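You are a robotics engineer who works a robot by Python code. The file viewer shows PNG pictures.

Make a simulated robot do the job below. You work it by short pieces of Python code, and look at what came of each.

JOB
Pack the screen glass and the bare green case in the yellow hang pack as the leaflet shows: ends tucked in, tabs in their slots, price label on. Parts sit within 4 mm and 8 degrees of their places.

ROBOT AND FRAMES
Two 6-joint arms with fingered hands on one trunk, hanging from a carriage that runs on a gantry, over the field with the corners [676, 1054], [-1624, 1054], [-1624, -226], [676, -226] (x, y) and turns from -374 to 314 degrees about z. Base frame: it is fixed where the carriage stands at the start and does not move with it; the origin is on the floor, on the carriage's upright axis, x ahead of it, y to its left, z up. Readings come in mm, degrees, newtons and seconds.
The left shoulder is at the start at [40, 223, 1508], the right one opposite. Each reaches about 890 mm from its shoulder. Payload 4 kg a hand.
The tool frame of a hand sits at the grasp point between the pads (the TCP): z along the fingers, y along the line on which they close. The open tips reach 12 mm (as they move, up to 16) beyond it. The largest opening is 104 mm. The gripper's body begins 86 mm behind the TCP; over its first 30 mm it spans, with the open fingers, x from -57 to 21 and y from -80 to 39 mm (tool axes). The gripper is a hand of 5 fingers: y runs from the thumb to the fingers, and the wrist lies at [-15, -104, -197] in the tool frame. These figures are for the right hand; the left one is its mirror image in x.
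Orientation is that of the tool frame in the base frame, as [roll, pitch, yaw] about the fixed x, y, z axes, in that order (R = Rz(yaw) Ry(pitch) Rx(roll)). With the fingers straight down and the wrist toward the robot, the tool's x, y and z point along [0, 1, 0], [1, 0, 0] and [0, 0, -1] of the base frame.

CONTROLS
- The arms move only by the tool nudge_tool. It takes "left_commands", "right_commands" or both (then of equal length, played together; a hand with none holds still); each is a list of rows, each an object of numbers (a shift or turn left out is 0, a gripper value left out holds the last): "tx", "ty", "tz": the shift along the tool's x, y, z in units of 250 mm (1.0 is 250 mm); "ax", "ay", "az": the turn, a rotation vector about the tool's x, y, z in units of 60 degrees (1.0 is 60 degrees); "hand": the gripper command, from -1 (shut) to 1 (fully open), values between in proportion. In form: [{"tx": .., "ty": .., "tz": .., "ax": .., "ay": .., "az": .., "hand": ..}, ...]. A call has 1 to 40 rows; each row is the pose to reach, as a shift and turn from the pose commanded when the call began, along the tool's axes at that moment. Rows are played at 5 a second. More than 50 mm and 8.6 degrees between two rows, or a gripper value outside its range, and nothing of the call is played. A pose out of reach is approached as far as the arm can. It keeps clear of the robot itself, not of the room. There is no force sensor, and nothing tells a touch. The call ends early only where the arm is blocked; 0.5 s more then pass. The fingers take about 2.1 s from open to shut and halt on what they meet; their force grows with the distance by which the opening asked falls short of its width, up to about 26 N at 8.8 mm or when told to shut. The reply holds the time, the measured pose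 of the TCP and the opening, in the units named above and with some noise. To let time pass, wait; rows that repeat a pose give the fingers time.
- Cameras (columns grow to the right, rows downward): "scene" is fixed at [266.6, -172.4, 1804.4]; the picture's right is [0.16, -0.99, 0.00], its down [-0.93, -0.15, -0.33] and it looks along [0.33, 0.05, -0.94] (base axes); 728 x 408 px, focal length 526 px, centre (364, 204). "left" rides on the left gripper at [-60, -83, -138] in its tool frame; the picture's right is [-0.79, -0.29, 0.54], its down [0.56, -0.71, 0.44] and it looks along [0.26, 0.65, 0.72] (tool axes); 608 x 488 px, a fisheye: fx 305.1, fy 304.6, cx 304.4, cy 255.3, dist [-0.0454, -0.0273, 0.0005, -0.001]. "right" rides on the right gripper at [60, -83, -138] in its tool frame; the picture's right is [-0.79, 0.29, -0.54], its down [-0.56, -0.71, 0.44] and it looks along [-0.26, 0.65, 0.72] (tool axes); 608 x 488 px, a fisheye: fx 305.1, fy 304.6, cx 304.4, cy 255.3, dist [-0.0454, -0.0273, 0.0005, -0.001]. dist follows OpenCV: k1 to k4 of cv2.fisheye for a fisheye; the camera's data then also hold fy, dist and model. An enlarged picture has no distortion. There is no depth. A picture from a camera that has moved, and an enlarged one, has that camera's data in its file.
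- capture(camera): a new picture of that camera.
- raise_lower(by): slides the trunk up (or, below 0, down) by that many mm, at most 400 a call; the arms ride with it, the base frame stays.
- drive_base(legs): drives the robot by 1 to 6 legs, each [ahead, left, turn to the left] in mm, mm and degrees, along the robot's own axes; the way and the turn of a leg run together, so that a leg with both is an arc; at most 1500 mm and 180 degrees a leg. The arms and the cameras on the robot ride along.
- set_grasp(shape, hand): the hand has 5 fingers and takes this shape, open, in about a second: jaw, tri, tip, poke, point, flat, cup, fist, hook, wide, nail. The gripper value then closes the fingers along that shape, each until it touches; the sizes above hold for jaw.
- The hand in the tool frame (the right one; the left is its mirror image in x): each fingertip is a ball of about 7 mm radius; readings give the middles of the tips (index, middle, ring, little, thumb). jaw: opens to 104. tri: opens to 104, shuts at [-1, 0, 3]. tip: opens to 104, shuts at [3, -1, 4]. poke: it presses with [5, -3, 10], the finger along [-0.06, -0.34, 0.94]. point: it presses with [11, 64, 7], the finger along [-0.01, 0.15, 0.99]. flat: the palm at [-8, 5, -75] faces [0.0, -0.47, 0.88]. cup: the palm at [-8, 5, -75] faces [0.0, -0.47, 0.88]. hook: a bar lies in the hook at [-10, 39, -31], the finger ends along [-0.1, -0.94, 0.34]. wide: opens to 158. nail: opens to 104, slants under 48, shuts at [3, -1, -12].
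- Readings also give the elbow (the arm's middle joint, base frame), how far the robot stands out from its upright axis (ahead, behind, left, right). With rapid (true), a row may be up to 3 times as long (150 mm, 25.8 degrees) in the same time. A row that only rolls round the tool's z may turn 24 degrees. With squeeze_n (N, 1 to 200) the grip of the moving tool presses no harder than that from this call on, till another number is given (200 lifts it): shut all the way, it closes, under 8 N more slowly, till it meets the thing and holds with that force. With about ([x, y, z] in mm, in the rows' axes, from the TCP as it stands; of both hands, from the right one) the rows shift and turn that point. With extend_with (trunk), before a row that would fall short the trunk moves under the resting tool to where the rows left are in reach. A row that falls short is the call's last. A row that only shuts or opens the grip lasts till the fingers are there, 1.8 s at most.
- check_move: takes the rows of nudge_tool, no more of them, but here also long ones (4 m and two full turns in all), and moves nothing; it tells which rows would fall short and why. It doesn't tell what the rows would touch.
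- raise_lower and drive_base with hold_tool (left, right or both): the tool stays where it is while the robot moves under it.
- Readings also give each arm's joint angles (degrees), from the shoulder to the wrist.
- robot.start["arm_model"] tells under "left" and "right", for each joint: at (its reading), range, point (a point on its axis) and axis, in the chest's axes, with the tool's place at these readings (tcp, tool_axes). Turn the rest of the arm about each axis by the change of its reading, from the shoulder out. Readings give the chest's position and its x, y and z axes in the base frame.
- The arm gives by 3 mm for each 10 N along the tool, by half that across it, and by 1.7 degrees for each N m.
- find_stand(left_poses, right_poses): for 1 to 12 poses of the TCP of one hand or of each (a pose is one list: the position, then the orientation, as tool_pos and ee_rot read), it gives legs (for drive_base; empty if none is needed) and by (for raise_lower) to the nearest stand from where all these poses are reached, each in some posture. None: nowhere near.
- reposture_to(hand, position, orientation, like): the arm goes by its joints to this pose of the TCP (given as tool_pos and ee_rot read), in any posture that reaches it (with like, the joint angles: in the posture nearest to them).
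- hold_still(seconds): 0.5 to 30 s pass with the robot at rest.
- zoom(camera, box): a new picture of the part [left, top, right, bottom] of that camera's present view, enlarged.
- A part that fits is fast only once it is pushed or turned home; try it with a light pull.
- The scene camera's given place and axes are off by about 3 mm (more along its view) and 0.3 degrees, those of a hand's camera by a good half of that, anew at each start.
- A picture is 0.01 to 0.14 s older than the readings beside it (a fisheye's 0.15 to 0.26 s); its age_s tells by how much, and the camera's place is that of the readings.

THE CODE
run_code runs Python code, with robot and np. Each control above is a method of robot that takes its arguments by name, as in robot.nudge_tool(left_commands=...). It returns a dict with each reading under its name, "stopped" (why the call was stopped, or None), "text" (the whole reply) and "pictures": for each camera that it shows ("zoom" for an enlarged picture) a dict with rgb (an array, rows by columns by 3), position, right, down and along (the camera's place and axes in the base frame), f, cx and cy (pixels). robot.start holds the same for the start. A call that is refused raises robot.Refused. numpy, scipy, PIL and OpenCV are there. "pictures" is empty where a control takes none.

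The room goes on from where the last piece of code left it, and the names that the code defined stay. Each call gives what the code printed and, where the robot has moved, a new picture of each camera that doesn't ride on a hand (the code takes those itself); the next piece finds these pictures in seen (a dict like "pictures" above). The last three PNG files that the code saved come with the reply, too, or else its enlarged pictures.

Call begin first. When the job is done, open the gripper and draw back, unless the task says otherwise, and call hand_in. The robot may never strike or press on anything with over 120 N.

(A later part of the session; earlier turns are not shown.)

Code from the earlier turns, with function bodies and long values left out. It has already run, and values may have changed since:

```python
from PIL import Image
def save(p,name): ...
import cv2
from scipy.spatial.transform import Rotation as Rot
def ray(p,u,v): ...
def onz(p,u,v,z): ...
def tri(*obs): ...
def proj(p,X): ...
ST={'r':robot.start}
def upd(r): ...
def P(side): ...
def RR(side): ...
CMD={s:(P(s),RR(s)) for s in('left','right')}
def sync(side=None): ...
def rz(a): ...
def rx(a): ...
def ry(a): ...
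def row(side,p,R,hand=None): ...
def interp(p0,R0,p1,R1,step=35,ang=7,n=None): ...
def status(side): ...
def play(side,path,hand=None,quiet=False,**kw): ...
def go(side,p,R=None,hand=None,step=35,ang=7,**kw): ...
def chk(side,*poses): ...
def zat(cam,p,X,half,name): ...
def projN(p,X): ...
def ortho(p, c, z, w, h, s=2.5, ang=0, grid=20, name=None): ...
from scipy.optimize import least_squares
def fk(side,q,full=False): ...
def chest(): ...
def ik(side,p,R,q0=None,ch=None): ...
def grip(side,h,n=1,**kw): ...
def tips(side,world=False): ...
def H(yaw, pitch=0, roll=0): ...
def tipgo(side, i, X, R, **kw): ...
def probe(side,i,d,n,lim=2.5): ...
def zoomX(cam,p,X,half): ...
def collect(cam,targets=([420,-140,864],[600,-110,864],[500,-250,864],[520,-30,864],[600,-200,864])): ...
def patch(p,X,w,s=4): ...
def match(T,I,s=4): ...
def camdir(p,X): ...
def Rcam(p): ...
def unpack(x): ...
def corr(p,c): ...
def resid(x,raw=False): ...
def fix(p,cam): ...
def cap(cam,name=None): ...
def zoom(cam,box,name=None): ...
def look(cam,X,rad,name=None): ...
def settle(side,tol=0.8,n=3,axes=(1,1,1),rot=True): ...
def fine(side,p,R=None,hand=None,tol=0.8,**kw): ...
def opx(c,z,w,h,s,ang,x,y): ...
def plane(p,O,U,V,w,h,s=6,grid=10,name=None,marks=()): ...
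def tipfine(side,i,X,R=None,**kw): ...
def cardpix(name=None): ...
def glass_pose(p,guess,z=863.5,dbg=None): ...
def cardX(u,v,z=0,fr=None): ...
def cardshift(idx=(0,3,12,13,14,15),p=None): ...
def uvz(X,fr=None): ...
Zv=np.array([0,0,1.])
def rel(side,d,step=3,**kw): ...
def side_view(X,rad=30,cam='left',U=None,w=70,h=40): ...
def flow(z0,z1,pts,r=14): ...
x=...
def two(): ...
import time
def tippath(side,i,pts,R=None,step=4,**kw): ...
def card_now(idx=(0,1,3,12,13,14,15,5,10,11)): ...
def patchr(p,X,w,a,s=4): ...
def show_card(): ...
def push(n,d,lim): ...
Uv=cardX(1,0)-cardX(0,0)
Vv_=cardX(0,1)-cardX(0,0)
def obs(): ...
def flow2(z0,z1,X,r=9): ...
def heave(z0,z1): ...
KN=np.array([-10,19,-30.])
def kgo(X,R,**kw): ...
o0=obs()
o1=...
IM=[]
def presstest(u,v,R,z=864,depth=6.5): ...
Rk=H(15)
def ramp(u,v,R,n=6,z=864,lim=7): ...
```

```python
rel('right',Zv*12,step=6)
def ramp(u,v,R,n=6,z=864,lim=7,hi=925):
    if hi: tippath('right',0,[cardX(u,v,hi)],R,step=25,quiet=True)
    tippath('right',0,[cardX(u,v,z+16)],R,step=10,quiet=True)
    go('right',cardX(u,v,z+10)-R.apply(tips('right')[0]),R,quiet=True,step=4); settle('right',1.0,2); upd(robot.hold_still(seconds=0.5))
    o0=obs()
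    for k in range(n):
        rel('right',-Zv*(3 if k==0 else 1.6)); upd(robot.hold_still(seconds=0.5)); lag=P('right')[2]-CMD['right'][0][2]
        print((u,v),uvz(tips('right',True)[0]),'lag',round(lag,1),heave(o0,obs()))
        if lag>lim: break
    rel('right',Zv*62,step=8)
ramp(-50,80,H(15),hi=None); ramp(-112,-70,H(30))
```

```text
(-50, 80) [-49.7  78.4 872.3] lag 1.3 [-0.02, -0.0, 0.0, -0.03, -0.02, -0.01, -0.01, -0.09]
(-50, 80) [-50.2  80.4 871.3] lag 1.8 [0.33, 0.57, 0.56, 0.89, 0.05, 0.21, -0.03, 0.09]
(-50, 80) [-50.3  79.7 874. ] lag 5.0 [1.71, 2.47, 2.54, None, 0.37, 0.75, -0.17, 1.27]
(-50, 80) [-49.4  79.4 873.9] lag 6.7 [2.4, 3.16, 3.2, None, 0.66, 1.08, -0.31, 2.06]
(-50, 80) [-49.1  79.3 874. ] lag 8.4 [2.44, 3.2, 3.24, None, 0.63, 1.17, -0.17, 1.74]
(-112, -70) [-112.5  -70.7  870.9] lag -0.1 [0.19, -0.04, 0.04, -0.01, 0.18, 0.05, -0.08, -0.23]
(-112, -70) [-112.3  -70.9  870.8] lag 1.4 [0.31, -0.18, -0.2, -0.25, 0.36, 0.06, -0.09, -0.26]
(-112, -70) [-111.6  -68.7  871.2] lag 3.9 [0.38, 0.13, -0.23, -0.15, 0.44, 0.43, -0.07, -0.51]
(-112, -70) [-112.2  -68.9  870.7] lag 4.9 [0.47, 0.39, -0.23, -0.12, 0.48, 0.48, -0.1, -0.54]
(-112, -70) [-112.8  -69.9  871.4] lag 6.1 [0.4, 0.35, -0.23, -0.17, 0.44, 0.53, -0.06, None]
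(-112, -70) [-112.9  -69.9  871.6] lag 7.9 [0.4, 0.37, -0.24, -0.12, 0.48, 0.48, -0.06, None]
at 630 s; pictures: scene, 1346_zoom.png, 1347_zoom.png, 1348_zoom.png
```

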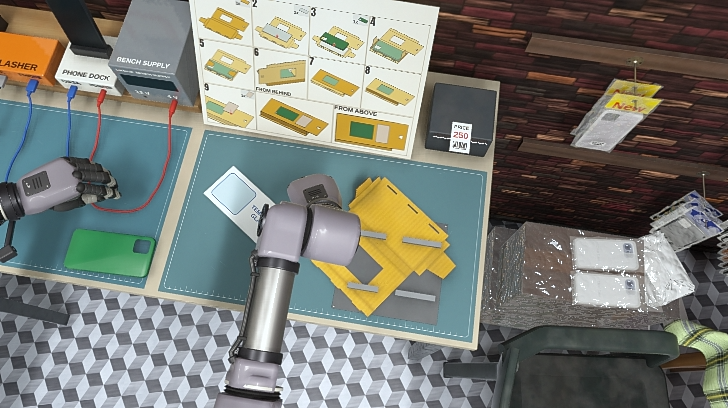

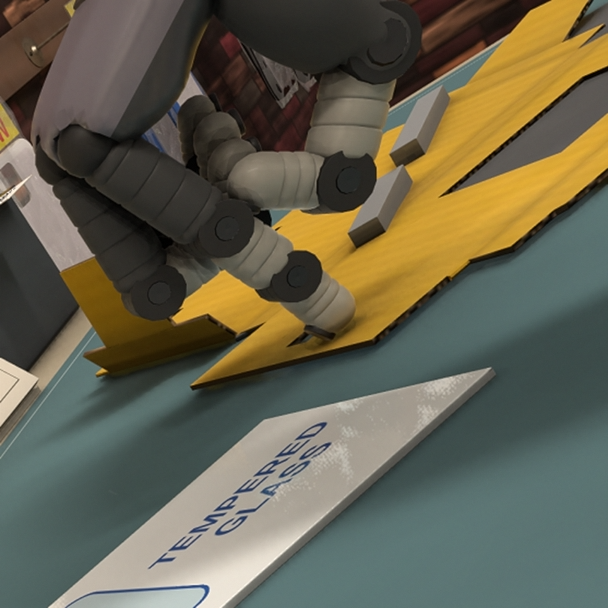

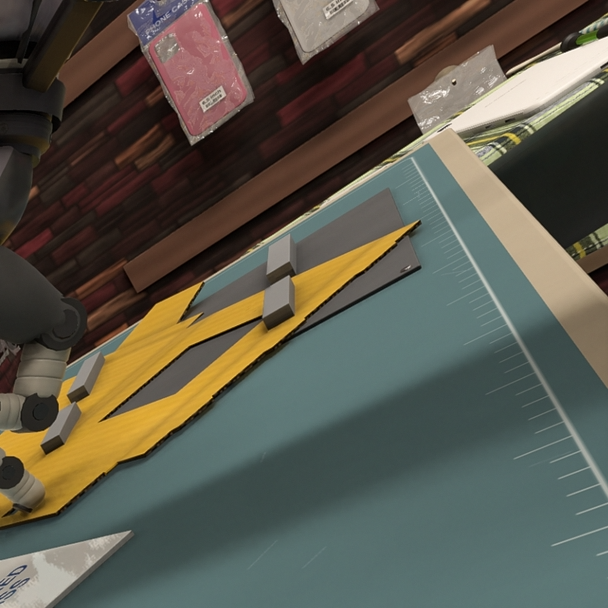

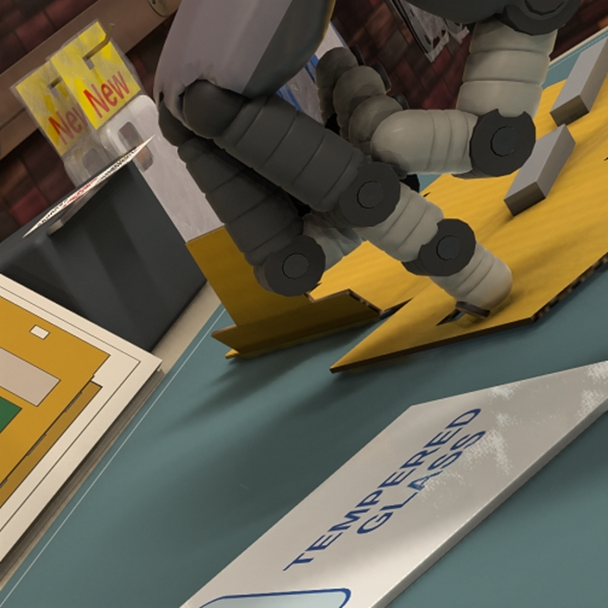

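```python
Rk=H(-15)
print(ik('right',cardX(-72,112,872),Rk))
tippath('right',0,[cardX(-60,60,935),cardX(-72,113,915)],Rk,step=25,quiet=True)
tipfine('right',0,cardX(-72,113,880),Rk,step=10); tipfine('right',0,cardX(-72,112,868.3),Rk,step=4)
o0=obs(); print(show_card())
for k in range(7):
    rel('right',-Vv_*1.7); e=uvz(P('right'))-uvz(CMD['right'][0])
    print(uvz(tips('right',True)[0]),e,tips('right')[0])
    if e[1]>3.5: break
upd(robot.hold_still(seconds=0.5)); print(heave(o0,obs()),show_card(),ST['r']['t'])
upd(robot.hold_still(seconds=10)); print(show_card(),ST['r']['t'])
p,R=CMD['right']
play('right',[(p+Vv_*(4.5 if (k//2)%2==0 else 0),R) for k in range(40)],quiet=True); upd(robot.hold_still(seconds=0.5)); print(show_card(),ST['r']['t'])
play('right',[(p+Vv_*(4.5 if (k//2)%2==0 else 0),R) for k in range(40)],quiet=True); upd(robot.hold_still(seconds=0.5)); print(show_card(),ST['r']['t'])
look('left',cardX(-70,70,870),55,'z1.png')
rel('right',Vv_*10,step=3); upd(robot.hold_still(seconds=0.5)); print(show_card())
```

```text
(array([ 14.6,   7.9,   0. ,  56.6,  -2.8, -35.4,  17.3]), 2.037740238512238e-13)
right pos [ 654.3 -177.   884. ] rot [-179.9    0.1   75.1] w 0.0 err [-0.7  2.7  0.9] J [ 13.8   8.6   0.   60.1  -1.5 -38.2  16.4] t 635.2
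right pos [ 654.2 -178.8  871.4] rot [-179.9    0.1   75.1] w 0.0 err [0.1 0.3 0. ] J [ 14.7   8.4   0.   56.4  -1.7 -35.4  16.5] t 636.8
card d=(0.37,0.03) rot=-0.31 n=5 res=0.1
[-72.7 109.  868.5] [-0.7 -1.3  0.2] [ 4.3 -0.3  3.1]
[-71.8 109.3 867.9] [ 0.2  0.7 -0.4] [ 4.3 -0.3  3.1]
[-72.8 108.3 869.6] [0.5 0.4 1.3] [5.2 1.1 3.1]
[-73.6 107.8 868.8] [1.3 0.2 1.1] [6.2 3.  3.7]
[-75.1 106.2 870.6] [-0.5  2.3  2.6] [6.6 1.  3.4]
[-72.  103.4 871.4] [-0.5  4.5  2.9] [ 4.9 -3.2  2.9]
[None, 3.31, 3.26, None, 0.7, 1.11, -0.03, 1.89] card d=(0.59,0.02) rot=-0.26 n=4 res=0.3 641.3
card d=(0.59,0.01) rot=-0.27 n=4 res=0.3 652.0
card d=(0.59,0.02) rot=-0.26 n=4 res=0.3 661.3
card d=(0.59,0.02) rot=-0.26 n=4 res=0.3 670.2
card d=(0.59,0.02) rot=-0.27 n=4 res=0.3
at 672 s; pictures: scene, z1.png
```

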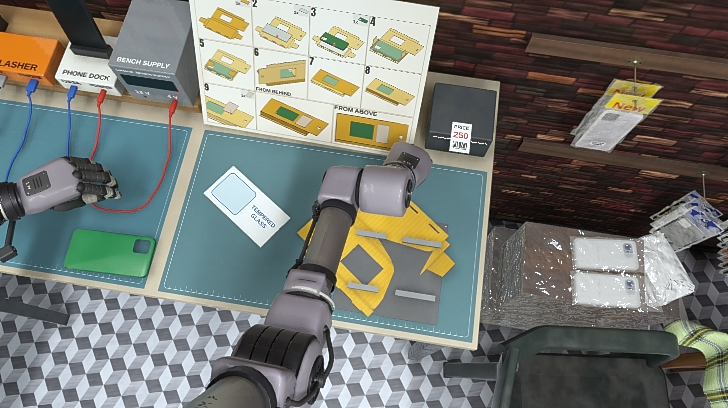

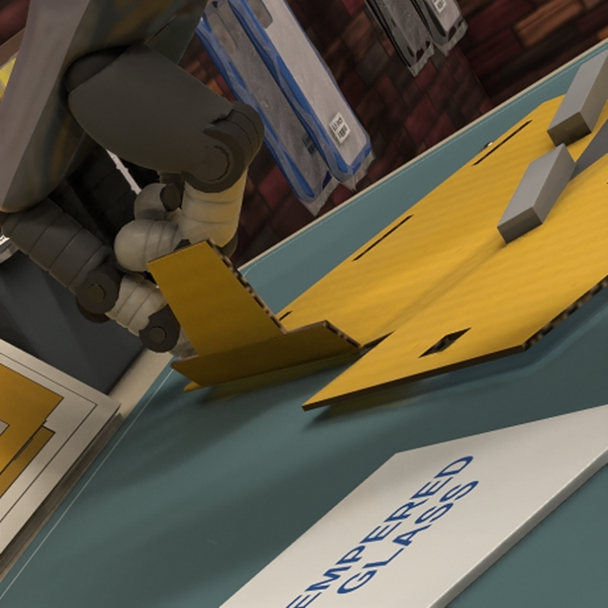

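```python
print(uvz(tips('right',True)),heave(o0,obs()))
look('left',cardX(-70,70,870),55,'z1.png')
rel('right',Vv_*4+Zv*10,step=3); upd(robot.hold_still(seconds=0.5)); print(heave(o0,obs()))
rel('right',Zv*50,step=10); upd(robot.hold_still(seconds=0.5)); print(heave(o0,obs()),show_card())
```

```text
[[-67.9 104.7 873.3]
 [-55.1 114.7 919.8]
 [-38.9 116.9 927.4]
 [-23.  121.8 934.3]
 [-70.2 109.5 913.3]] [None, 3.3, 3.17, None, 0.63, 1.09, -0.19, 2.04]
[-0.01, 0.0, 0.04, None, -0.0, 0.01, 0.02, -0.05]
[-0.01, 0.02, 0.05, None, 0.02, 0.03, 0.08, -0.08] card d=(0.37,0.01) rot=-0.28 n=5 res=0.1
at 677 s; pictures: scene, z1.png
```

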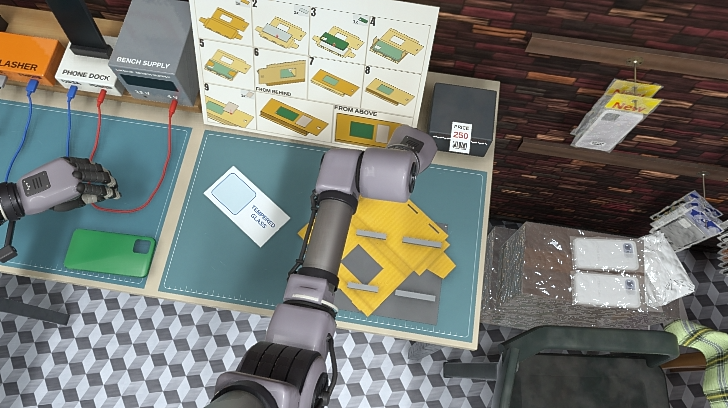

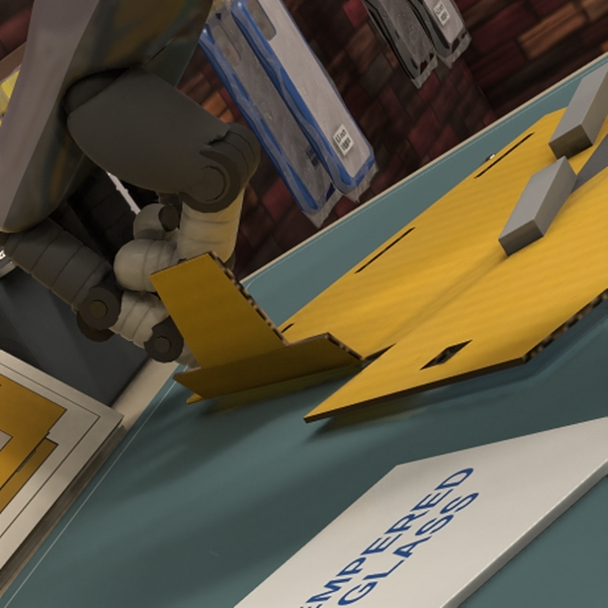

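```python
def cardstate():
    c=card_now(idx=(0,1,2,3,5,9,10,11,12,13,14,15)); return c
def dcard(a,b):
    d=rz(-a[1]).apply(np.r_[b[0]-a[0],0]); return np.array([-d[1],d[0],b[1]-a[1]])
def taptest(u,v,R,n=20,rows=2,up=3,dn=6,z=864):
    tippath('right',0,[cardX(u,v,925)],R,step=25,quiet=True)
    tipfine('right',0,cardX(u,v,z+7+up),R,step=12,tol=1.0); upd(robot.hold_still(seconds=0.5))
    a=cardstate(); t0=time.time(); s0=ST['r']['t']
    p,R=CMD['right']
    play('right',[(p-Zv*((up+dn) if (k//rows)%2==0 else 0),R) for k in range(2*rows*n)],quiet=True)
    t1=time.time(); rel('right',Zv*3); upd(robot.hold_still(seconds=0.5)); b=cardstate()
    print((u,v),'per cycle um,um,mdeg',dcard(a[0],b[0])/n*1000,'n',a[1],b[1],'sim',round(ST['r']['t']-s0),'real',round(t1-t0))
    rel('right',Zv*45,step=12)
Rk=H(10)
taptest(20,60,Rk); taptest(45,-1,Rk); taptest(60,-40,Rk)
```

```text
right pos [ 561.  -222.6  874.9] rot [-180.    0.  100.] w 0.0 err [-0.8  0.2 -0.8] J [ -0.9  22.2   0.   76.3  36.8 -41.2 -23. ] t 680.9
(20, 60) per cycle um,um,mdeg [ 3.4 14.   1.2] n 4 4 sim 18 real 17
right pos [ 495.9 -209.1  877.1] rot [-179.8    0.2  100.2] w 0.0 err [ 0.5 -0.2  0.6] J [-13.5  23.6   0.   88.   34.2 -38.8 -17. ] t 703.5
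(45, -1) per cycle um,um,mdeg [ 1.   6.5 12.5] n 7 7 sim 18 real 24
right pos [ 454.7 -197.   876.9] rot [-179.8    0.2  100.2] w 0.0 err [-0.6  0.3  0. ] J [-21.   23.7   0.   93.9  31.6 -36.4 -13.7] t 726.6
(60, -40) per cycle um,um,mdeg [ 0.3 -2.8 -0.6] n 7 7 sim 18 real 25
at 747 s; pictures: scene, 1435_zoom.png, 1442_zoom.png, 1448_zoom.png
```

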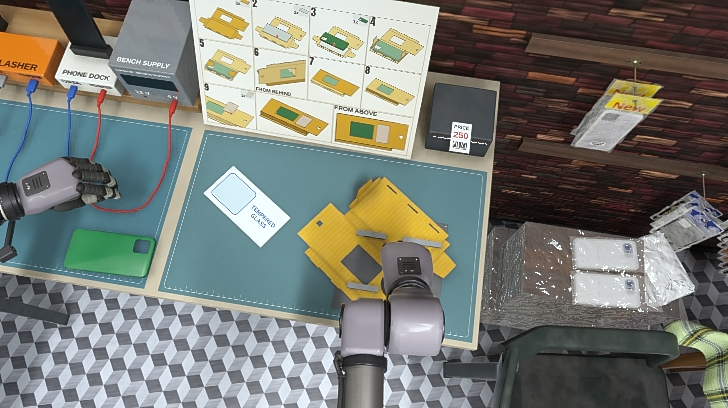

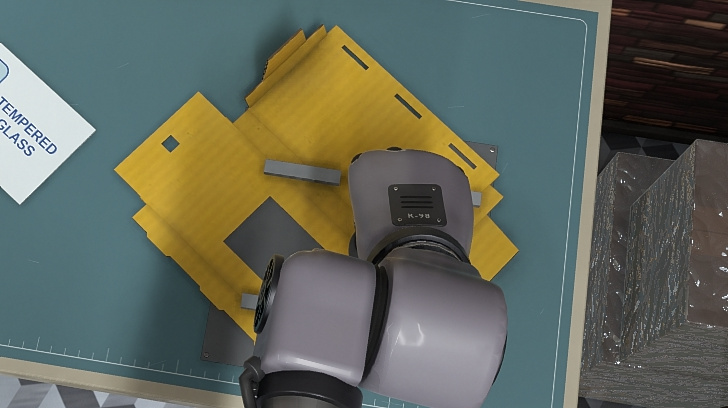

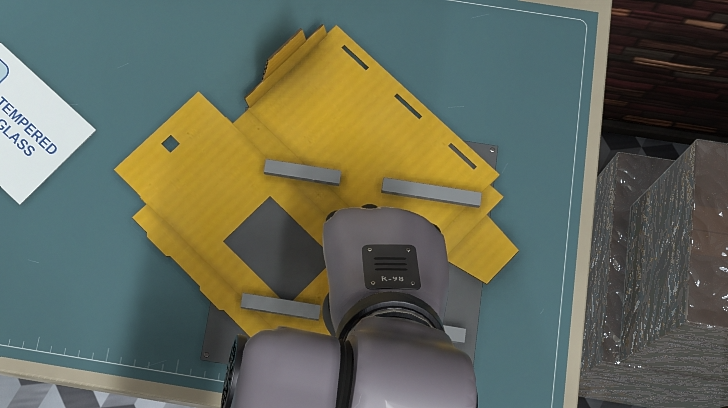

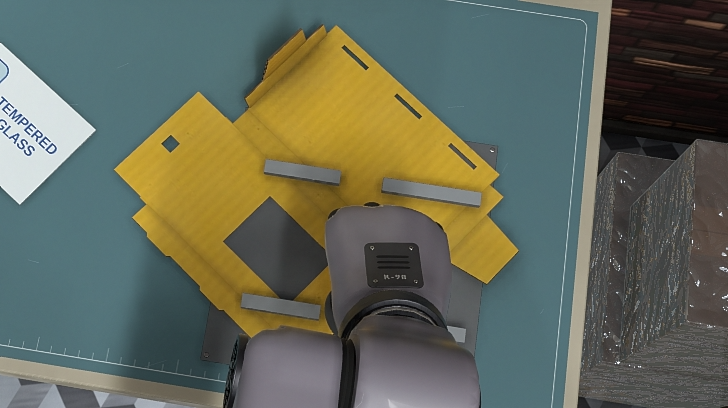

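```python
def taptest(u,v,R,n=20,rows=2,up=3,dn=6,z=864,pts=None,label=None):
    tippath('right',0,[cardX(u,v,905)],R,step=35,quiet=True)
    go('right',cardX(u,v,z+7+up)-R.apply(TIP0),R,step=14,quiet=True); settle('right',1.0,2); upd(robot.hold_still(seconds=0.5))
    a=cardstate(); t0=time.time(); s0=ST['r']['t']
    p,R=CMD['right']
    if pts is None: cyc=[p-Zv*(up+dn)]*rows+[p]*rows
    else: cyc=[p+Uv*q[0]+Vv_*q[1]-Zv*(up+dn)*q[2] for q in pts]
    play('right',[(q,R) for q in cyc*n],quiet=True)
    t1=time.time(); s1=ST['r']['t']; go('right',p+Zv*3,quiet=True); upd(robot.hold_still(seconds=0.5)); b=cardstate()
    d=dcard(a[0],b[0]); print(label or (u,v),'per cycle um,um,mdeg',d/n*1000,'per s',d/(s1-s0)*1000,'n',a[1],b[1],'sim',round(s1-s0),'real',round(t1-t0))
    rel('right',Zv*28,step=14); return d/(s1-s0)*1000
TIP0=np.array([5.2,-0.8,3.3])
taptest(62,-102,Rk,label='F'); taptest(85.5,25,Rk,label='W'); taptest(103,45,Rk,z=865,label='T')
taptest(45,-1,Rk,n=40,rows=1,up=4,dn=8,label='S fast'); taptest(20,60,Rk,n=40,rows=1,up=4,dn=8,label='B fast')
print(show_card())
```

```text
F per cycle um,um,mdeg [-16.3 -21.9   8.7] per s [-19.4 -26.   10.3] n 9 9 sim 17 real 19
W per cycle um,um,mdeg [  1.5   8.5 -12.9] per s [  1.8  10.3 -15.6] n 9 9 sim 17 real 23
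T per cycle um,um,mdeg [ 3.6  0.4 -0.9] per s [ 4.3  0.5 -1.1] n 9 9 sim 17 real 28
S fast per cycle um,um,mdeg [-0.4  1.   2.1] per s [-1.   2.5  5. ] n 7 6 sim 17 real 33
B fast per cycle um,um,mdeg [2.3 7.7 1.3] per s [ 5.4 18.1  3.1] n 5 5 sim 17 real 28
card d=(1.93,2.81) rot=-1.59 n=4 res=4.2
at 855 s; pictures: scene, 1509_zoom.png, 1515_zoom.png, 1518_zoom.png
```

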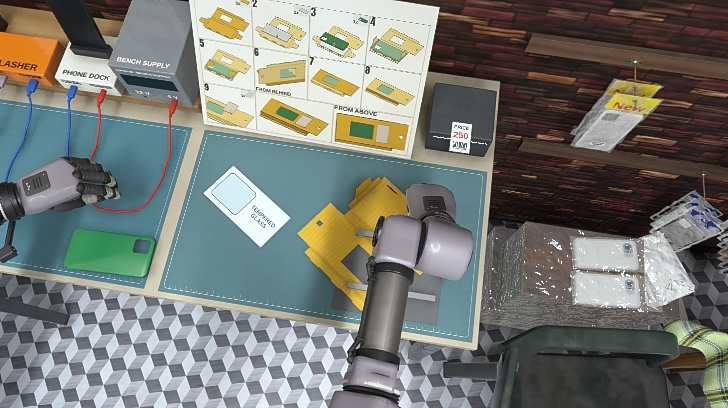

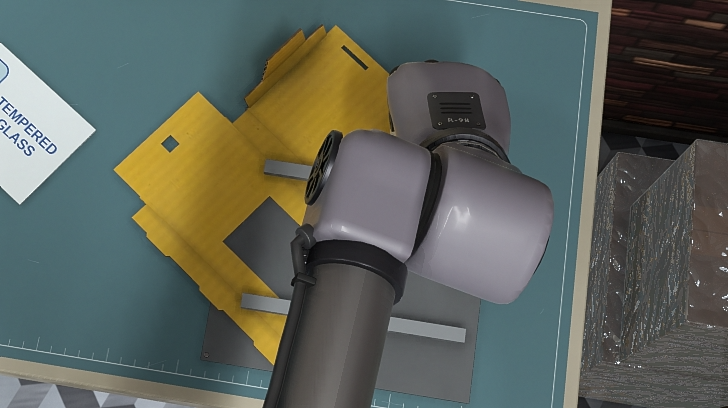

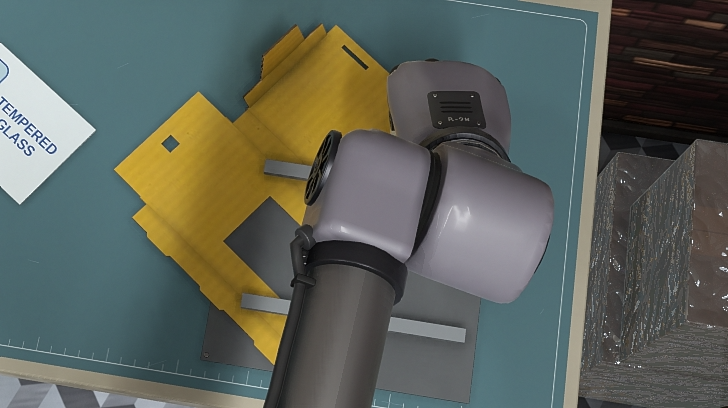

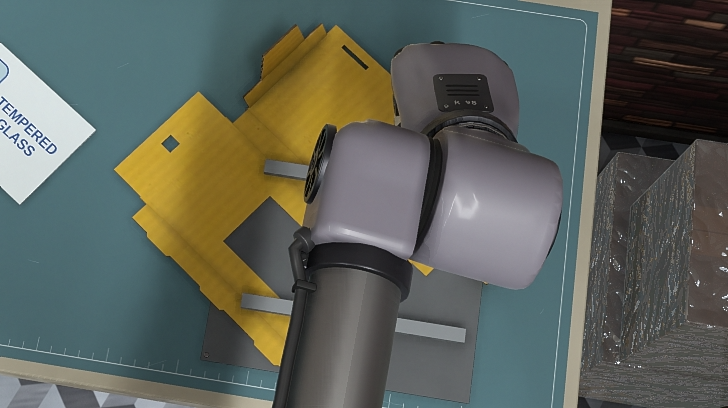

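```python
go('right',[540,-250,980],H(30),quiet=True)
go('left',[520,400,1000],H(-50,15),quiet=True)
upd(robot.set_grasp(shape='poke',hand='left'))
upd(robot.drive_base(legs=[[-50,0,0]])); sync()
print(chest()[0],P('left'),P('right'))
ch1=(np.array([60,-150,1507.]),Rot.identity())
for yaw in (-50,-70,-90):
    print('L',yaw,ik('left',cardX(-60,-102,872),H(yaw,18),ch=ch1),ik('left',cardX(-50,70,872),H(yaw,18),ch=ch1))
for yaw in (30,50,70):
    print('R',yaw,ik('right',cardX(85,25,872),H(yaw,18),ch=ch1),ik('right',cardX(60,-102,872),H(yaw,18),ch=ch1),ik('right',cardX(40,80,872),H(yaw,18),ch=ch1))
```

```text
[  62.6  196.  1507.9] [ 470.2  400.5 1002.8] [ 492.9 -249.5  978.4]
L -50 (array([ -6. ,  -5.3,   0. ,  85.4,  47.8, -51.1, -74. ]), 4.883416305544741e-13) (array([ 22.2, -14.5,   0. ,  46.7,  43.8, -37.9, -77. ]), 4.1209552716834564e-12)
L -70 (array([  2.5,  -1.4,   0. ,  77. ,  54.9, -67.4, -87.1]), 2.6618871889034653e-13) (array([  39.5,  -10.3,    0. ,   19.3,   58.9,  -47.7, -102.2]), 6.961270199916281)
L -90 (array([  13.2,   -0.8,    0. ,   63.4,   55. ,  -82. , -100.9]), 2.4444646937313007e-12) (array([  41.9,  -10.7,    0. ,   18.7,   52.2,  -58.7, -109.4]), 35.73666267769245)
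R 30 (array([ -9.2, -10.7,   0. ,  86.2,  34.2, -34.5, -57.4]), 1.9992561525513203e-13) (array([-21.6, -23. ,   0. ,  91.5,  36. , -31.8, -72.5]), 10.475157875599905) (array([  2.8,  -9.8,   0. ,  73.6,  33.7, -32.7, -55.3]), 3.9284589109977833e-13)
R 50 (array([ -3.1,  -3.8,   0. ,  82.6,  49.3, -51.1, -73.8]), 1.702566247515698e-12) (array([-16.6, -18.9,   0. ,  91.5,  37.8, -49.2, -79.6]), 1.6033339009103421e-13) (array([  9.6,  -3.6,   0. ,  67.8,  50.6, -49.2, -75.3]), 1.8484513414486114e-13)
R 70 (array([  5.7,  -0.1,   0. ,  73.2,  56.4, -67.3, -87.8]), 4.0449570411362844e-13) (array([ -8.9, -14. ,   0. ,  86.6,  42.7, -66. , -88.3]), 4.855187801890135e-12) (array([ 20.8,  -0.3,   0. ,  52.5,  58.3, -64.2, -92.9]), 3.0380910813256173e-13)
at 861 s; pictures: scene
```

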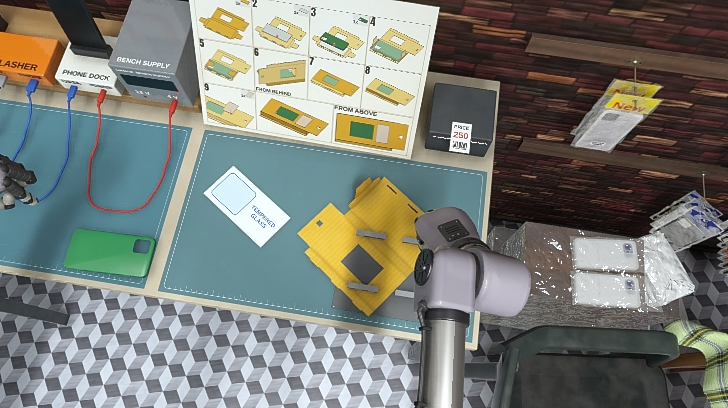

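```python
go('right',[500,-70,1060],H(40,10),quiet=True)
upd(robot.drive_base(legs=[[10,-336,0]])); sync(); print(chest()[0])
TIP={'right':np.array([5.2,-0.8,3.3]),'left':np.array([-5.2,-0.8,3.3])}
RL=H(-62,18); RRt=H(62,18)
def tipto(side,X,R,**kw): return go(side,np.array(X)-R.apply(TIP[side]),R,**kw)
CF=cardstate()[0]; Uv=cardX(1,0)-cardX(0,0);Vv_=cardX(0,1)-cardX(0,0)
tipto('left',cardX(-60,-102,930),RL); tipto('right',cardX(85.5,25,930),RRt)
tipto('left',cardX(-60,-102,885),RL,step=12); tipto('right',cardX(85.5,25,885),RRt,step=12)
print(tips('left')[0],cardstate())
cap('left','z1.png');cap('right','z2.png'); look('scene',[520,-200,864],150,'z3.png')
```

```text
[  74.5 -137.3 1505.9]
few 0
Traceback (most recent call last):
  File "code87", line 7, in <module>
    CF=cardstate()[0]; Uv=cardX(1,0)-cardX(0,0);Vv_=cardX(0,1)-cardX(0,0)
       ~~~~~~~~~~~^^^
TypeError: 'NoneType' object is not subscriptable
at 865 s; pictures: scene, 1528_zoom.png
```

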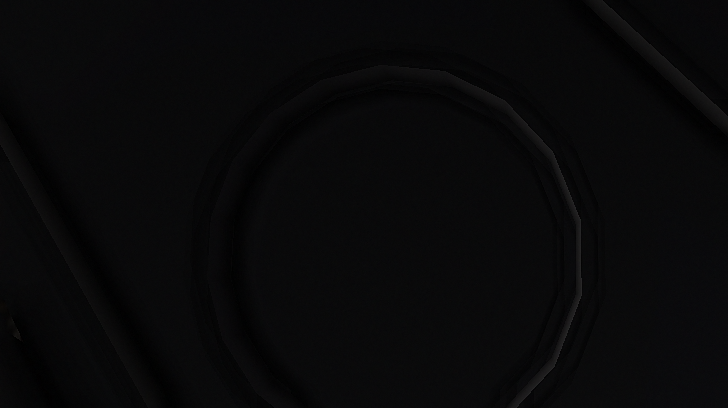

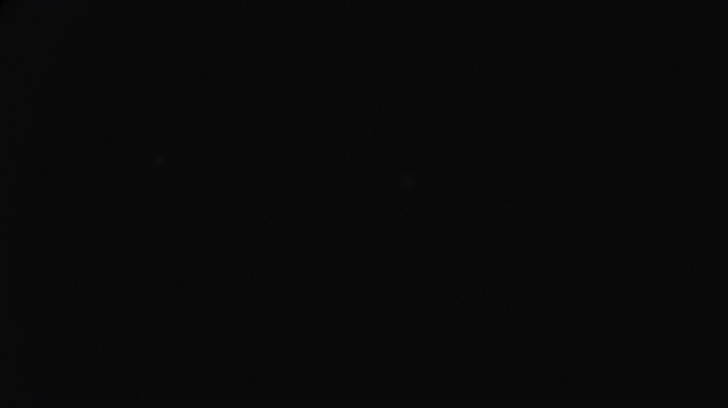

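```python
upd(robot.drive_base(legs=[[-70,0,0]])); upd(robot.raise_lower(by=-70)); sync(); print(chest()[0],P('left'),P('right'))
cap('left','z1.png')
```

```text
[   4.3 -137.  1438.2] [411.9  65.7 932.3] [ 436.5 -405.7  993.2]
at 868 s; pictures: scene, z1.png
```

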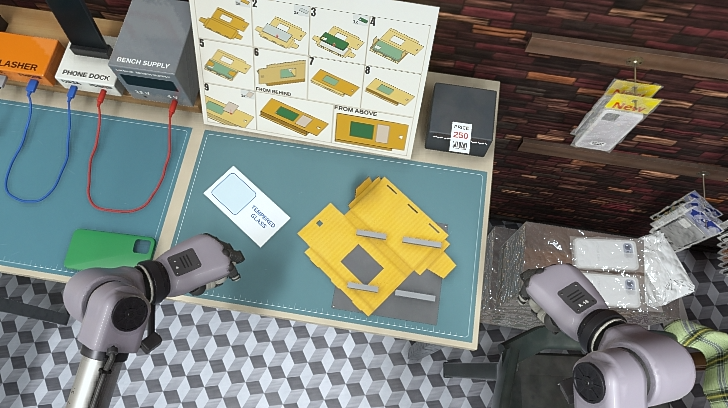

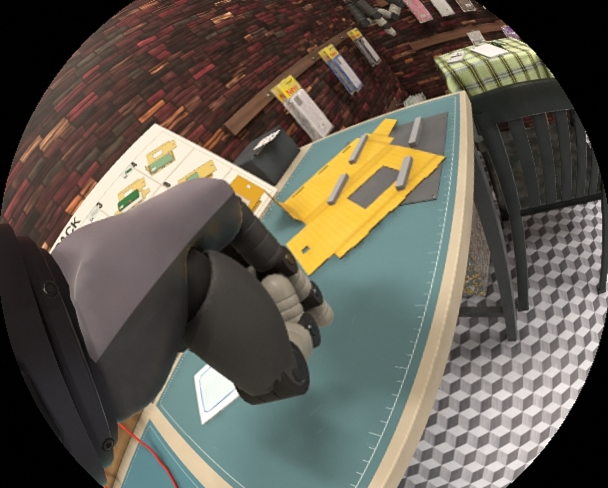

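```python
from scipy.ndimage import map_coordinates, gaussian_filter
# edges: (u0,v0,u1,v1, outward normal)
EDG=[(-83,101.5,75,101.5,0,1),(78,-106,78,4,1,0),(-122,-90,-122,-13,-1,0),(-118,-9,-100,-9,0,1),(-118,-94,-100,-94,0,-1),
     (-24,-28,34,-28,0,-1),(-24,-75,34,-75,0,1),(-27.5,-72,-27.5,-31,1,0),(37.5,-72,37.5,-31,-1,0),
     (-44,-109.5,-20,-109.5,0,-1),(11,-109.5,35,-109.5,0,-1),(64,-109.5,76,-109.5,0,-1),(-86,-107,-86,-97,-1,0),
     (-68,90.8,-48,90.8,0,1),(-13,90.8,6,90.8,0,1),(41,90.8,60,90.8,0,1),(-68,94.2,-48,94.2,0,-1),(-13,94.2,6,94.2,0,-1),(41,94.2,60,94.2,0,-1)]
EP=[];EN=[];EI=[]
for i,(a,b,c,d,nu,nv) in enumerate(EDG):
    n=int(np.hypot(c-a,d-b)/1.0)
    for t in np.linspace(0,1,n): EP.append((a+(c-a)*t,b+(d-b)*t));EN.append((nu,nv));EI.append(i)
EP=np.array(EP);EN=np.array(EN,float);EI=np.array(EI); EOFF=np.zeros(len(EP))
def uv2w(uv,fr,z):
    o,a=fr; uv=np.asarray(uv,float); Rm=rz(a).as_matrix()
    return np.stack([uv[...,1],-uv[...,0],np.zeros(uv.shape[:-1])],-1)@Rm.T+[o[0],o[1],z]
def edge_meas(p,fr,z=864,rng=2.6,EP=None,EN=None):
    if EP is None: EP=globals()['EP'];EN=globals()['EN']
    im=p['rgb'].astype(np.float32); Y=gaussian_filter((im[...,0]-im[...,2])/(im[...,0]+im[...,2]+20),0.6)
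    s=np.arange(-rng,rng+.01,0.1); m=projN(p,uv2w(EP[:,None]+s[None,:,None]*EN[:,None],fr,z))
    pr=map_coordinates(Y,[m[...,1],m[...,0]],order=1,cval=np.nan); g=-np.diff(pr,axis=1); g=np.nan_to_num(g)
    k=gaussian_filter(g,(0,2.5)).argmax(1); sc=(s[1:]+s[:-1])/2
    w=np.clip(g,0,None)*(np.abs(sc[None]-sc[k][:,None])<1.0); d=(w*sc).sum(1)/(w.sum(1)+1e-9)
    ok=(w.sum(1)>0.3)&(np.nanmax(pr,axis=1)>0.4)&np.isfinite(pr).all(1)&(np.abs(sc[k])<rng-0.5)
    return d,ok
def track(p=None,fr=None,z=864,its=3,rng=2.6,sel=None):
    fr=CF if fr is None else fr
    if p is None: p=look('scene',cardX(-10,-5,864,fr),165)
    for it in range(its):
        d,ok=edge_meas(p,fr,z,rng if it==0 else 2.0); d=d-EOFF
        if sel is not None: ok&=sel
        if ok.sum()<40: print('track: few',ok.sum()); return None
        J=np.c_[EN,(-EP[:,1]*EN[:,0]+EP[:,0]*EN[:,1])*np.pi/180][ok]
        x=least_squares(lambda x:J@x-d[ok],np.zeros(3),loss='cauchy',f_scale=0.25 if it<2 else 0.12).x
        fr=(cardX(x[0],x[1],0,fr)[:2],fr[1]+x[2])
    r=J@x-d[ok]; track.info=(int(ok.sum()),round(float(np.median(np.abs(r))),3)); track.p=p
    return fr
fr=track(); print(fr,track.info)
d,ok=edge_meas(track.p,fr)
for i in range(len(EDG)):
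    m=(EI==i)&ok
    if m.sum()>3: EOFF[EI==i]=np.median(d[m])
print(np.round([EOFF[EI==i][0] for i in range(len(EDG))],2).tolist())
def setCF(fr):
    global CF,Uv,Vv_
    CF=fr; Uv=cardX(1,0)-cardX(0,0);Vv_=cardX(0,1)-cardX(0,0)
setCF(track()); CFs=CF; print(CF,track.info)
tipto('left',cardX(-60,-102,930),RL); tipto('right',cardX(85.5,25,950),RRt)
tipto('left',cardX(-60,-102,880),RL,step=12); tipto('right',cardX(85.5,25,880),RRt,step=12)
print(tips('left')[0],dcard(CF,track())*1000,track.info)
save(track.p,'z1.png')
```

```text
(array([ 521.6, -167.5]), np.float64(-36.160350916170366)) (297, 0.246)
[1.44, 1.52, 0.12, 0.14, 1.64, 0.03, 0.0, 1.06, -0.24, 0.55, 0.18, -0.14, 0.02, 0.0, 0.0, 0.0, 0.0, -0.24, 0.0]
(array([ 521.6, -167.4]), np.float64(-36.07756067884582)) (286, 0.116)
left pos [478.5 -53.8 934.6] rot [162.1   0.3  27.7] w 0.1 err [-0.5  2.4  1.2] J [  4.1  -5.4   0.   98.4  43.3 -76.3 -63.5] t 869.1
right pos [ 496.2 -253.4  953.8] rot [162.1  -0.1 151.9] w 0.0 err [0.3 0.5 0.4] J [  7.1  -0.1   0.   98.4  47.6 -77.5 -60.6] t 870.6
left pos [476.6 -56.9 884.1] rot [161.9   0.2  27.9] w 0.1 err [-2.4 -0.7  0.7] J [  4.9  -4.9   0.   88.4  45.8 -69.6 -70.1] t 872.7
right pos [ 496.3 -253.3  882.9] rot [162.1  -0.1 151.8] w 0.0 err [ 0.4  0.6 -0.5] J [  8.2   0.1   0.   84.6  50.7 -69.1 -70.6] t 875.1
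[-4.8 -0.6  3.1] [-69.9 -19.5  24.6] (207, 0.104)
at 875 s; pictures: scene, z1.png
```

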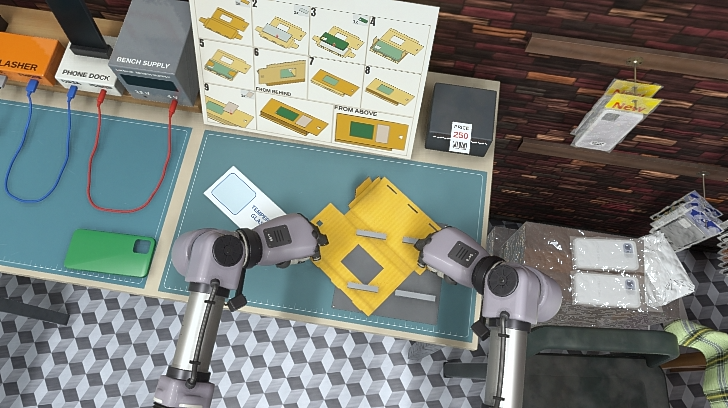

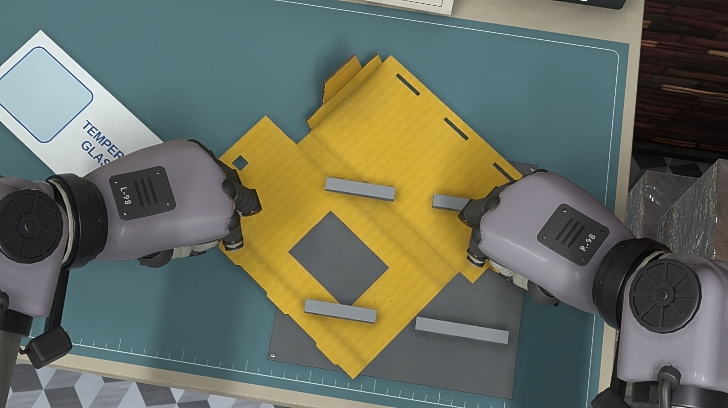

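```python
def cardview(p,fr=None,z=864,name='z1.png',pts=True,w=300,h=250,s=3.6,c=(0,0)):
    fr=CF if fr is None else fr
    im=ortho(p,cardX(c[0],c[1],0,fr),z,w,h,s,ang=fr[1],grid=20)
    if pts:
        d,ok=edge_meas(p,fr,z)
        for q,n,dd,o in zip(EP,EN,d,ok):
            if o: q=q+n*dd-c; cv2.circle(im,(int(round(w*s/2+q[0]*s)),int(round(h*s/2-q[1]*s))),1,(255,0,0),-1)
    Image.fromarray(im).save(name)
cardview(track.p)
im=track.p['rgb'].astype(np.float32); Y=(im[...,0]-im[...,2])/(im[...,0]+im[...,2]+20)
Image.fromarray(np.clip((Y+0.3)*255,0,255).astype(np.uint8)).save('z2.png')
```

```text
at 875 s; pictures: z1.png, z2.png
```

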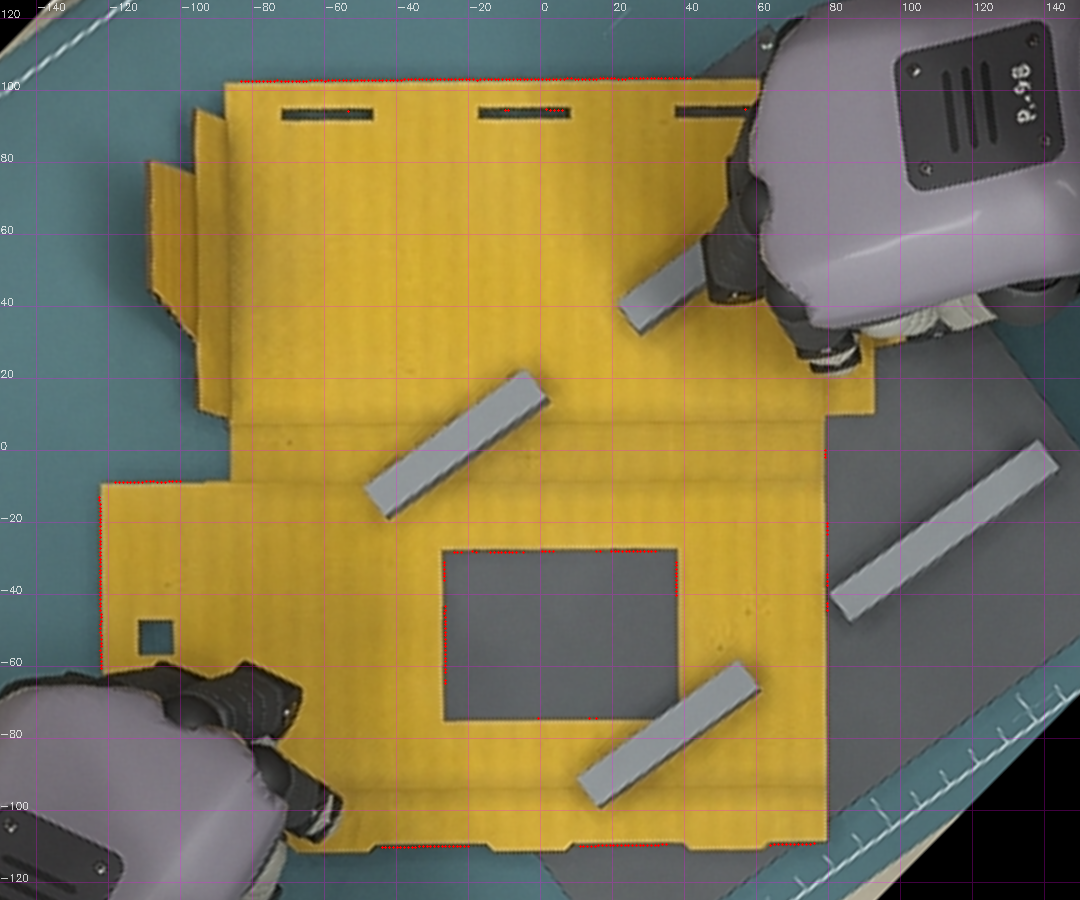

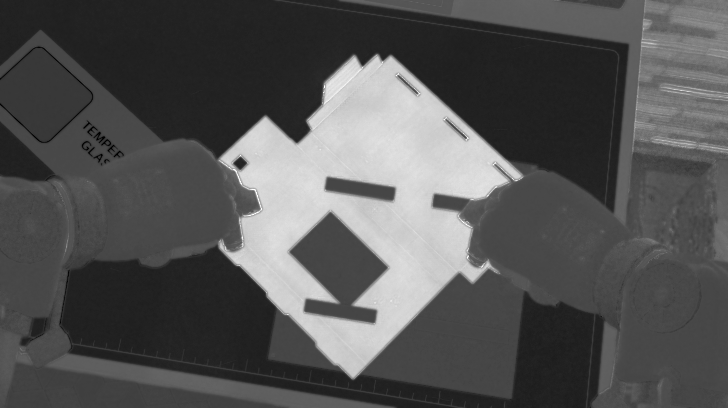

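```python
def edge_meas(p,fr,z=864,rng=3.5,EP=None,EN=None):
    if EP is None: EP=globals()['EP'];EN=globals()['EN']
    im=p['rgb'].astype(np.float32); Y=gaussian_filter((im[...,0]-im[...,2]),0.7)/130
    s=np.arange(-rng-1.5,rng+1.51,0.1); m=projN(p,uv2w(EP[:,None]+s[None,:,None]*EN[:,None],fr,z))
    pr=map_coordinates(Y,[m[...,1],m[...,0]],order=1,cval=np.nan); g=np.nan_to_num(-np.diff(pr,axis=1))
    sc=(s[1:]+s[:-1])/2; gs=gaussian_filter(g,(0,4))*(np.abs(sc)<rng); k=gs.argmax(1); d=sc[k]
    for _ in range(3):
        w=np.clip(g,0,None)*np.exp(-0.5*((sc[None]-d[:,None])/0.9)**2); d=(w*sc).sum(1)/(w.sum(1)+1e-9)
    ok=(w.sum(1)>0.38)&np.isfinite(pr).all(1)&(np.abs(d)<rng-0.2)
    return d,ok
def track(p=None,fr=None,z=864,its=3,rng=3.5,sel=None):
    fr=CF if fr is None else fr
    if p is None: p=look('scene',cardX(-10,-5,864,fr),165)
    track.p=p
    for it in range(its):
        d,ok=edge_meas(p,fr,z,rng if it==0 else 2.6); d=d-EOFF
        if sel is not None: ok&=sel
        if ok.sum()<40: print('track: few',ok.sum()); return None
        J=np.c_[EN,(-EP[:,1]*EN[:,0]+EP[:,0]*EN[:,1])*np.pi/180][ok]
        x=least_squares(lambda x:J@x-d[ok],np.zeros(3),loss='cauchy',f_scale=(1.0,0.3,0.15)[min(it,2)]).x
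        fr=(cardX(x[0],x[1],0,fr)[:2],fr[1]+x[2])
    r=J@x-d[ok]; track.info=(int(ok.sum()),round(float(np.median(np.abs(r))),3))
    return fr
pocc=track.p
tipto('left',[430,60,930],RL,quiet=True); tipto('right',[470,-370,960],RRt,quiet=True)
pc=look('scene',cardX(-10,-5,864),165); fr=CF
for it in range(4):
    d,ok=edge_meas(pc,fr); M=(EI[:,None]==np.arange(len(EDG))[None]).astype(float)
    J=np.c_[EN,(-EP[:,1]*EN[:,0]+EP[:,0]*EN[:,1])*np.pi/180,M][ok]
    x=least_squares(lambda x:np.r_[J@x-d[ok],0.02*x[3:]],np.zeros(3+len(EDG)),loss='cauchy',f_scale=0.3).x
    fr=(cardX(x[0],x[1],0,fr)[:2],fr[1]+x[2])
EOFF=M@x[3:]; print(fr,ok.sum(),np.round(x[3:],2).tolist())
setCF(track(pc,fr)); CFs=CF; print(CF,track.info); print(dcard(CF,track(pocc))*1000,track.info); print(dcard(CF,track())*1000)
cardview(pc)
```

```text
Traceback (most recent call last):
  File "code91", line 25, in <module>
    pocc=track.p
         ^^^^^^^
AttributeError: 'function' object has no attribute 'p'
at 875 s; pictures: none, as the robot has not moved
```

```python
pocc=look('scene',cardX(-10,-5,864),165)
rel('left',Zv*30,step=15); rel('right',Zv*30,step=15)
tipto('left',[430,60,930],RL,quiet=True); tipto('right',[470,-370,960],RRt,quiet=True)
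pc=look('scene',cardX(-10,-5,864),165); fr=CF
for it in range(4):
    d,ok=edge_meas(pc,fr); M=(EI[:,None]==np.arange(len(EDG))[None]).astype(float)
    J=np.c_[EN,(-EP[:,1]*EN[:,0]+EP[:,0]*EN[:,1])*np.pi/180,M][ok]
    x=least_squares(lambda x:np.r_[J@x-d[ok],0.02*x[3:]],np.zeros(3+len(EDG)),loss='cauchy',f_scale=0.3).x
    fr=(cardX(x[0],x[1],0,fr)[:2],fr[1]+x[2])
EOFF=M@x[3:]; print(fr,ok.sum(),np.round(x[3:],2).tolist())
setCF(track(pc,fr)); CFs=CF; print(CF,track.info); print(dcard(CF,track(pocc))*1000,track.info); print(dcard(CF,track())*1000)
cardview(pc)
```

```text
(array([ 522.1, -168. ]), np.float64(-35.6550525647947)) 756 [0.5, 0.7, 0.3, -0.05, 0.86, 0.17, -0.73, -0.15, -0.3, 0.46, 0.47, 0.53, 0.55, 0.45, 0.46, 0.44, -0.47, -0.44, -0.48]
(array([ 522.1, -168. ]), np.float64(-35.65547432162491)) (756, 0.028)
[ 3.4 -4.  -1.4] (681, 0.028)
[ 0.9  0.1 -0.6]
at 879 s; pictures: scene, z1.png
```

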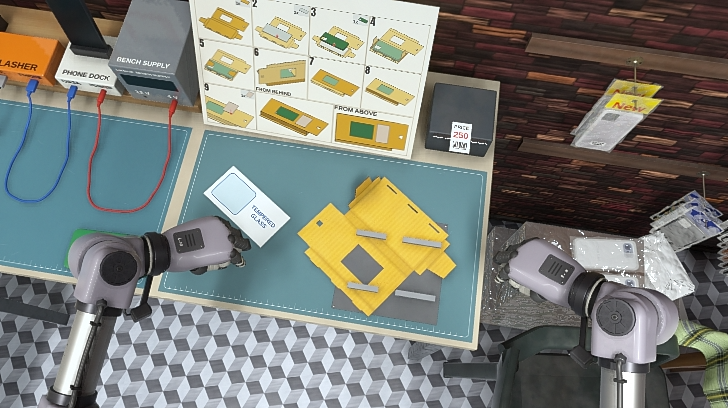

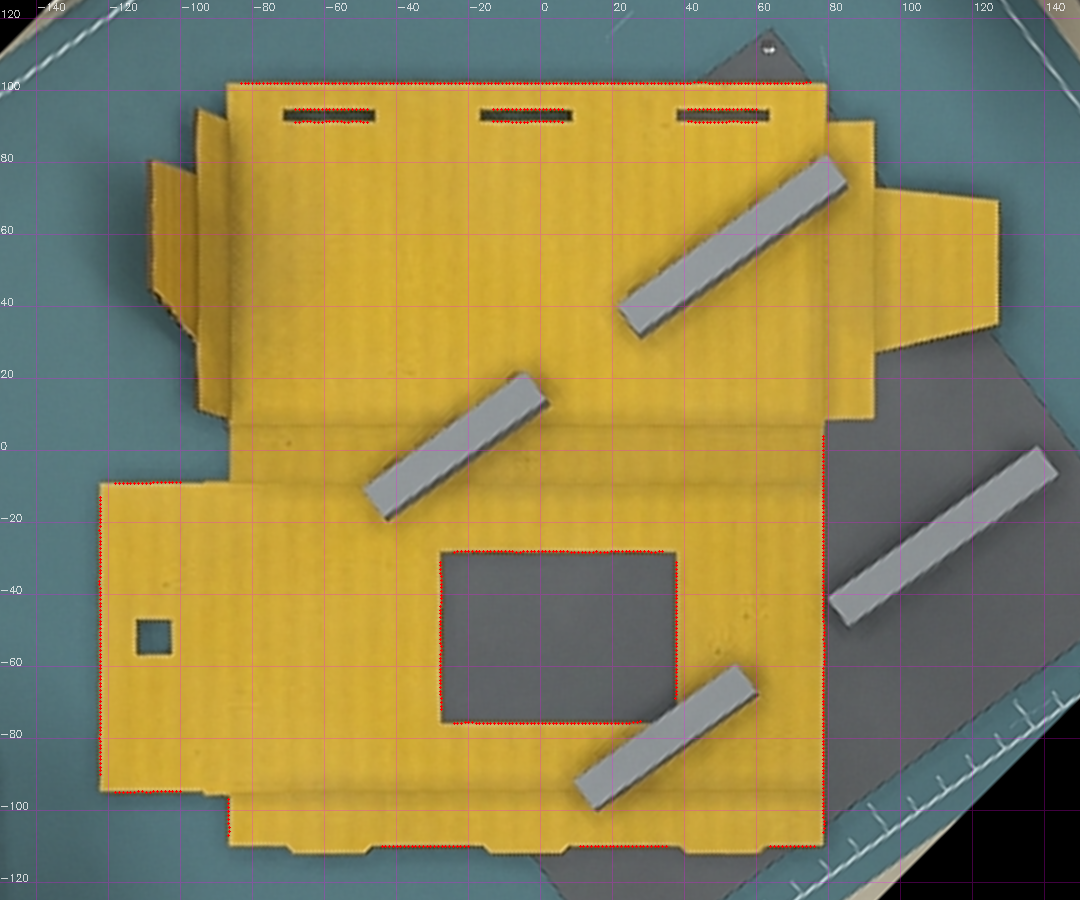

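```python
ORI={'left':RL,'right':RRt}; AT={'left':None,'right':None}
def play2(pl,pr):
    for i in range(0,len(pl),40):
        a,b=pl[i:i+40],pr[i:i+40]
        r=upd(robot.nudge_tool(left_commands=[row('left',*q) for q in a],right_commands=[row('right',*q) for q in b]))
        CMD['left']=(np.array(a[-1][0]),a[-1][1]);CMD['right']=(np.array(b[-1][0]),b[-1][1])
        if r.get('stopped') or 'short' in r['text']: print(r['text']); sync(); return False
    return True
UP=3.0
def place(side,uv,z=864):
    R=ORI[side]; X=cardX(uv[0],uv[1],z+7+UP); p=X-R.apply(TIP[side]); p0=CMD[side][0]
    if np.linalg.norm((p-p0)[:2])>4:
        zz=max(p0[2],p[2]+20)
        play(side,interp(p0,CMD[side][1],[p0[0],p0[1],zz],CMD[side][1],20)+interp([p0[0],p0[1],zz],CMD[side][1],[p[0],p[1],p[2]+20],R,30)+interp([p[0],p[1],p[2]+20],R,p,R,8),quiet=True)
    else: go(side,p,R,quiet=True)
    settle(side,1.0,2)
def cyc(ls,rs,n=None,label='',quiet=False):
    # spec: (uv, levels, depth)
    for side,sp in (('left',ls),('right',rs)):
        if sp is not None: place(side,sp[0])
    upd(robot.hold_still(seconds=0.5)); a=track(); m=max(len(s[1]) for s in (ls,rs) if s is not None)
    if n is None: n=39//m
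    paths=[]
    for side,sp in (('left',ls),('right',rs)):
        p,R=CMD[side]
        lv=[0]*m if sp is None else list(sp[1])*(m//len(sp[1])); dp=0 if sp is None else sp[2]
        paths.append([(p-Zv*(UP+dp)*l,R) for l in lv*n]+[(p,R)])
    s0=ST['r']['t']; t0=time.time(); ok=play2(*paths); T=n*m*0.2; t1=time.time()-t0
    upd(robot.hold_still(seconds=0.5)); b=track(fr=a); setCF(b); d=dcard(a,b)*1000/T
    if not quiet: print(label.ljust(16),'per s',d,'real',round(t1))
    return d if ok else None
Fp=(-60,-102);Wp=(85.5,25);Bp=(20,65);Sp=(50,-1);Lp=(60,-35)
A0=[1,1,0,0];A1=[0,1,1,0];A2=[0,0,1,1];A3=[1,0,0,1];ON=[1,1,1,1]
place('right',Wp)
for dp in (4,6,9): cyc((Fp,A0,dp),None,label=f'F {dp}')
cyc((Fp,[1,0,0],9),None,label='F 100 9'); cyc((Fp,[1,0],9),None,label='F 10 9')
for nm,pat in (('0',A0),('90',A1),('180',A2),('270',A3),('on',ON)): cyc((Fp,A0,6),(Wp,pat,6),label='F+W '+nm)
print(dcard(CFs,CF))
```

```text
F 4              per s [ -9.2 -11.7   8.1] real 9
F 6              per s [-14.6 -22.6  10.1] real 10
F 9              per s [-13.7 -15.5  10.5] real 10
F 100 9          per s [-7.7 -8.8  6.3] real 10
F 10 9           per s [-16.  -24.8  12.2] real 12
F+W 0            per s [ 7.9 -6.7 -3.9] real 9
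F+W 90           per s [-4.5 -7.8 -4. ] real 10
F+W 180          per s [-11.9 -14.7  -1.9] real 14
F+W 270          per s [ -3.5 -12.1  -0.8] real 12
F+W on           per s [-5.9 10.3 -5.8] real 15
[-0.6 -0.8  0.2]
at 987 s; pictures: scene, 1649_zoom.png, 1658_zoom.png, 1662_zoom.png
```

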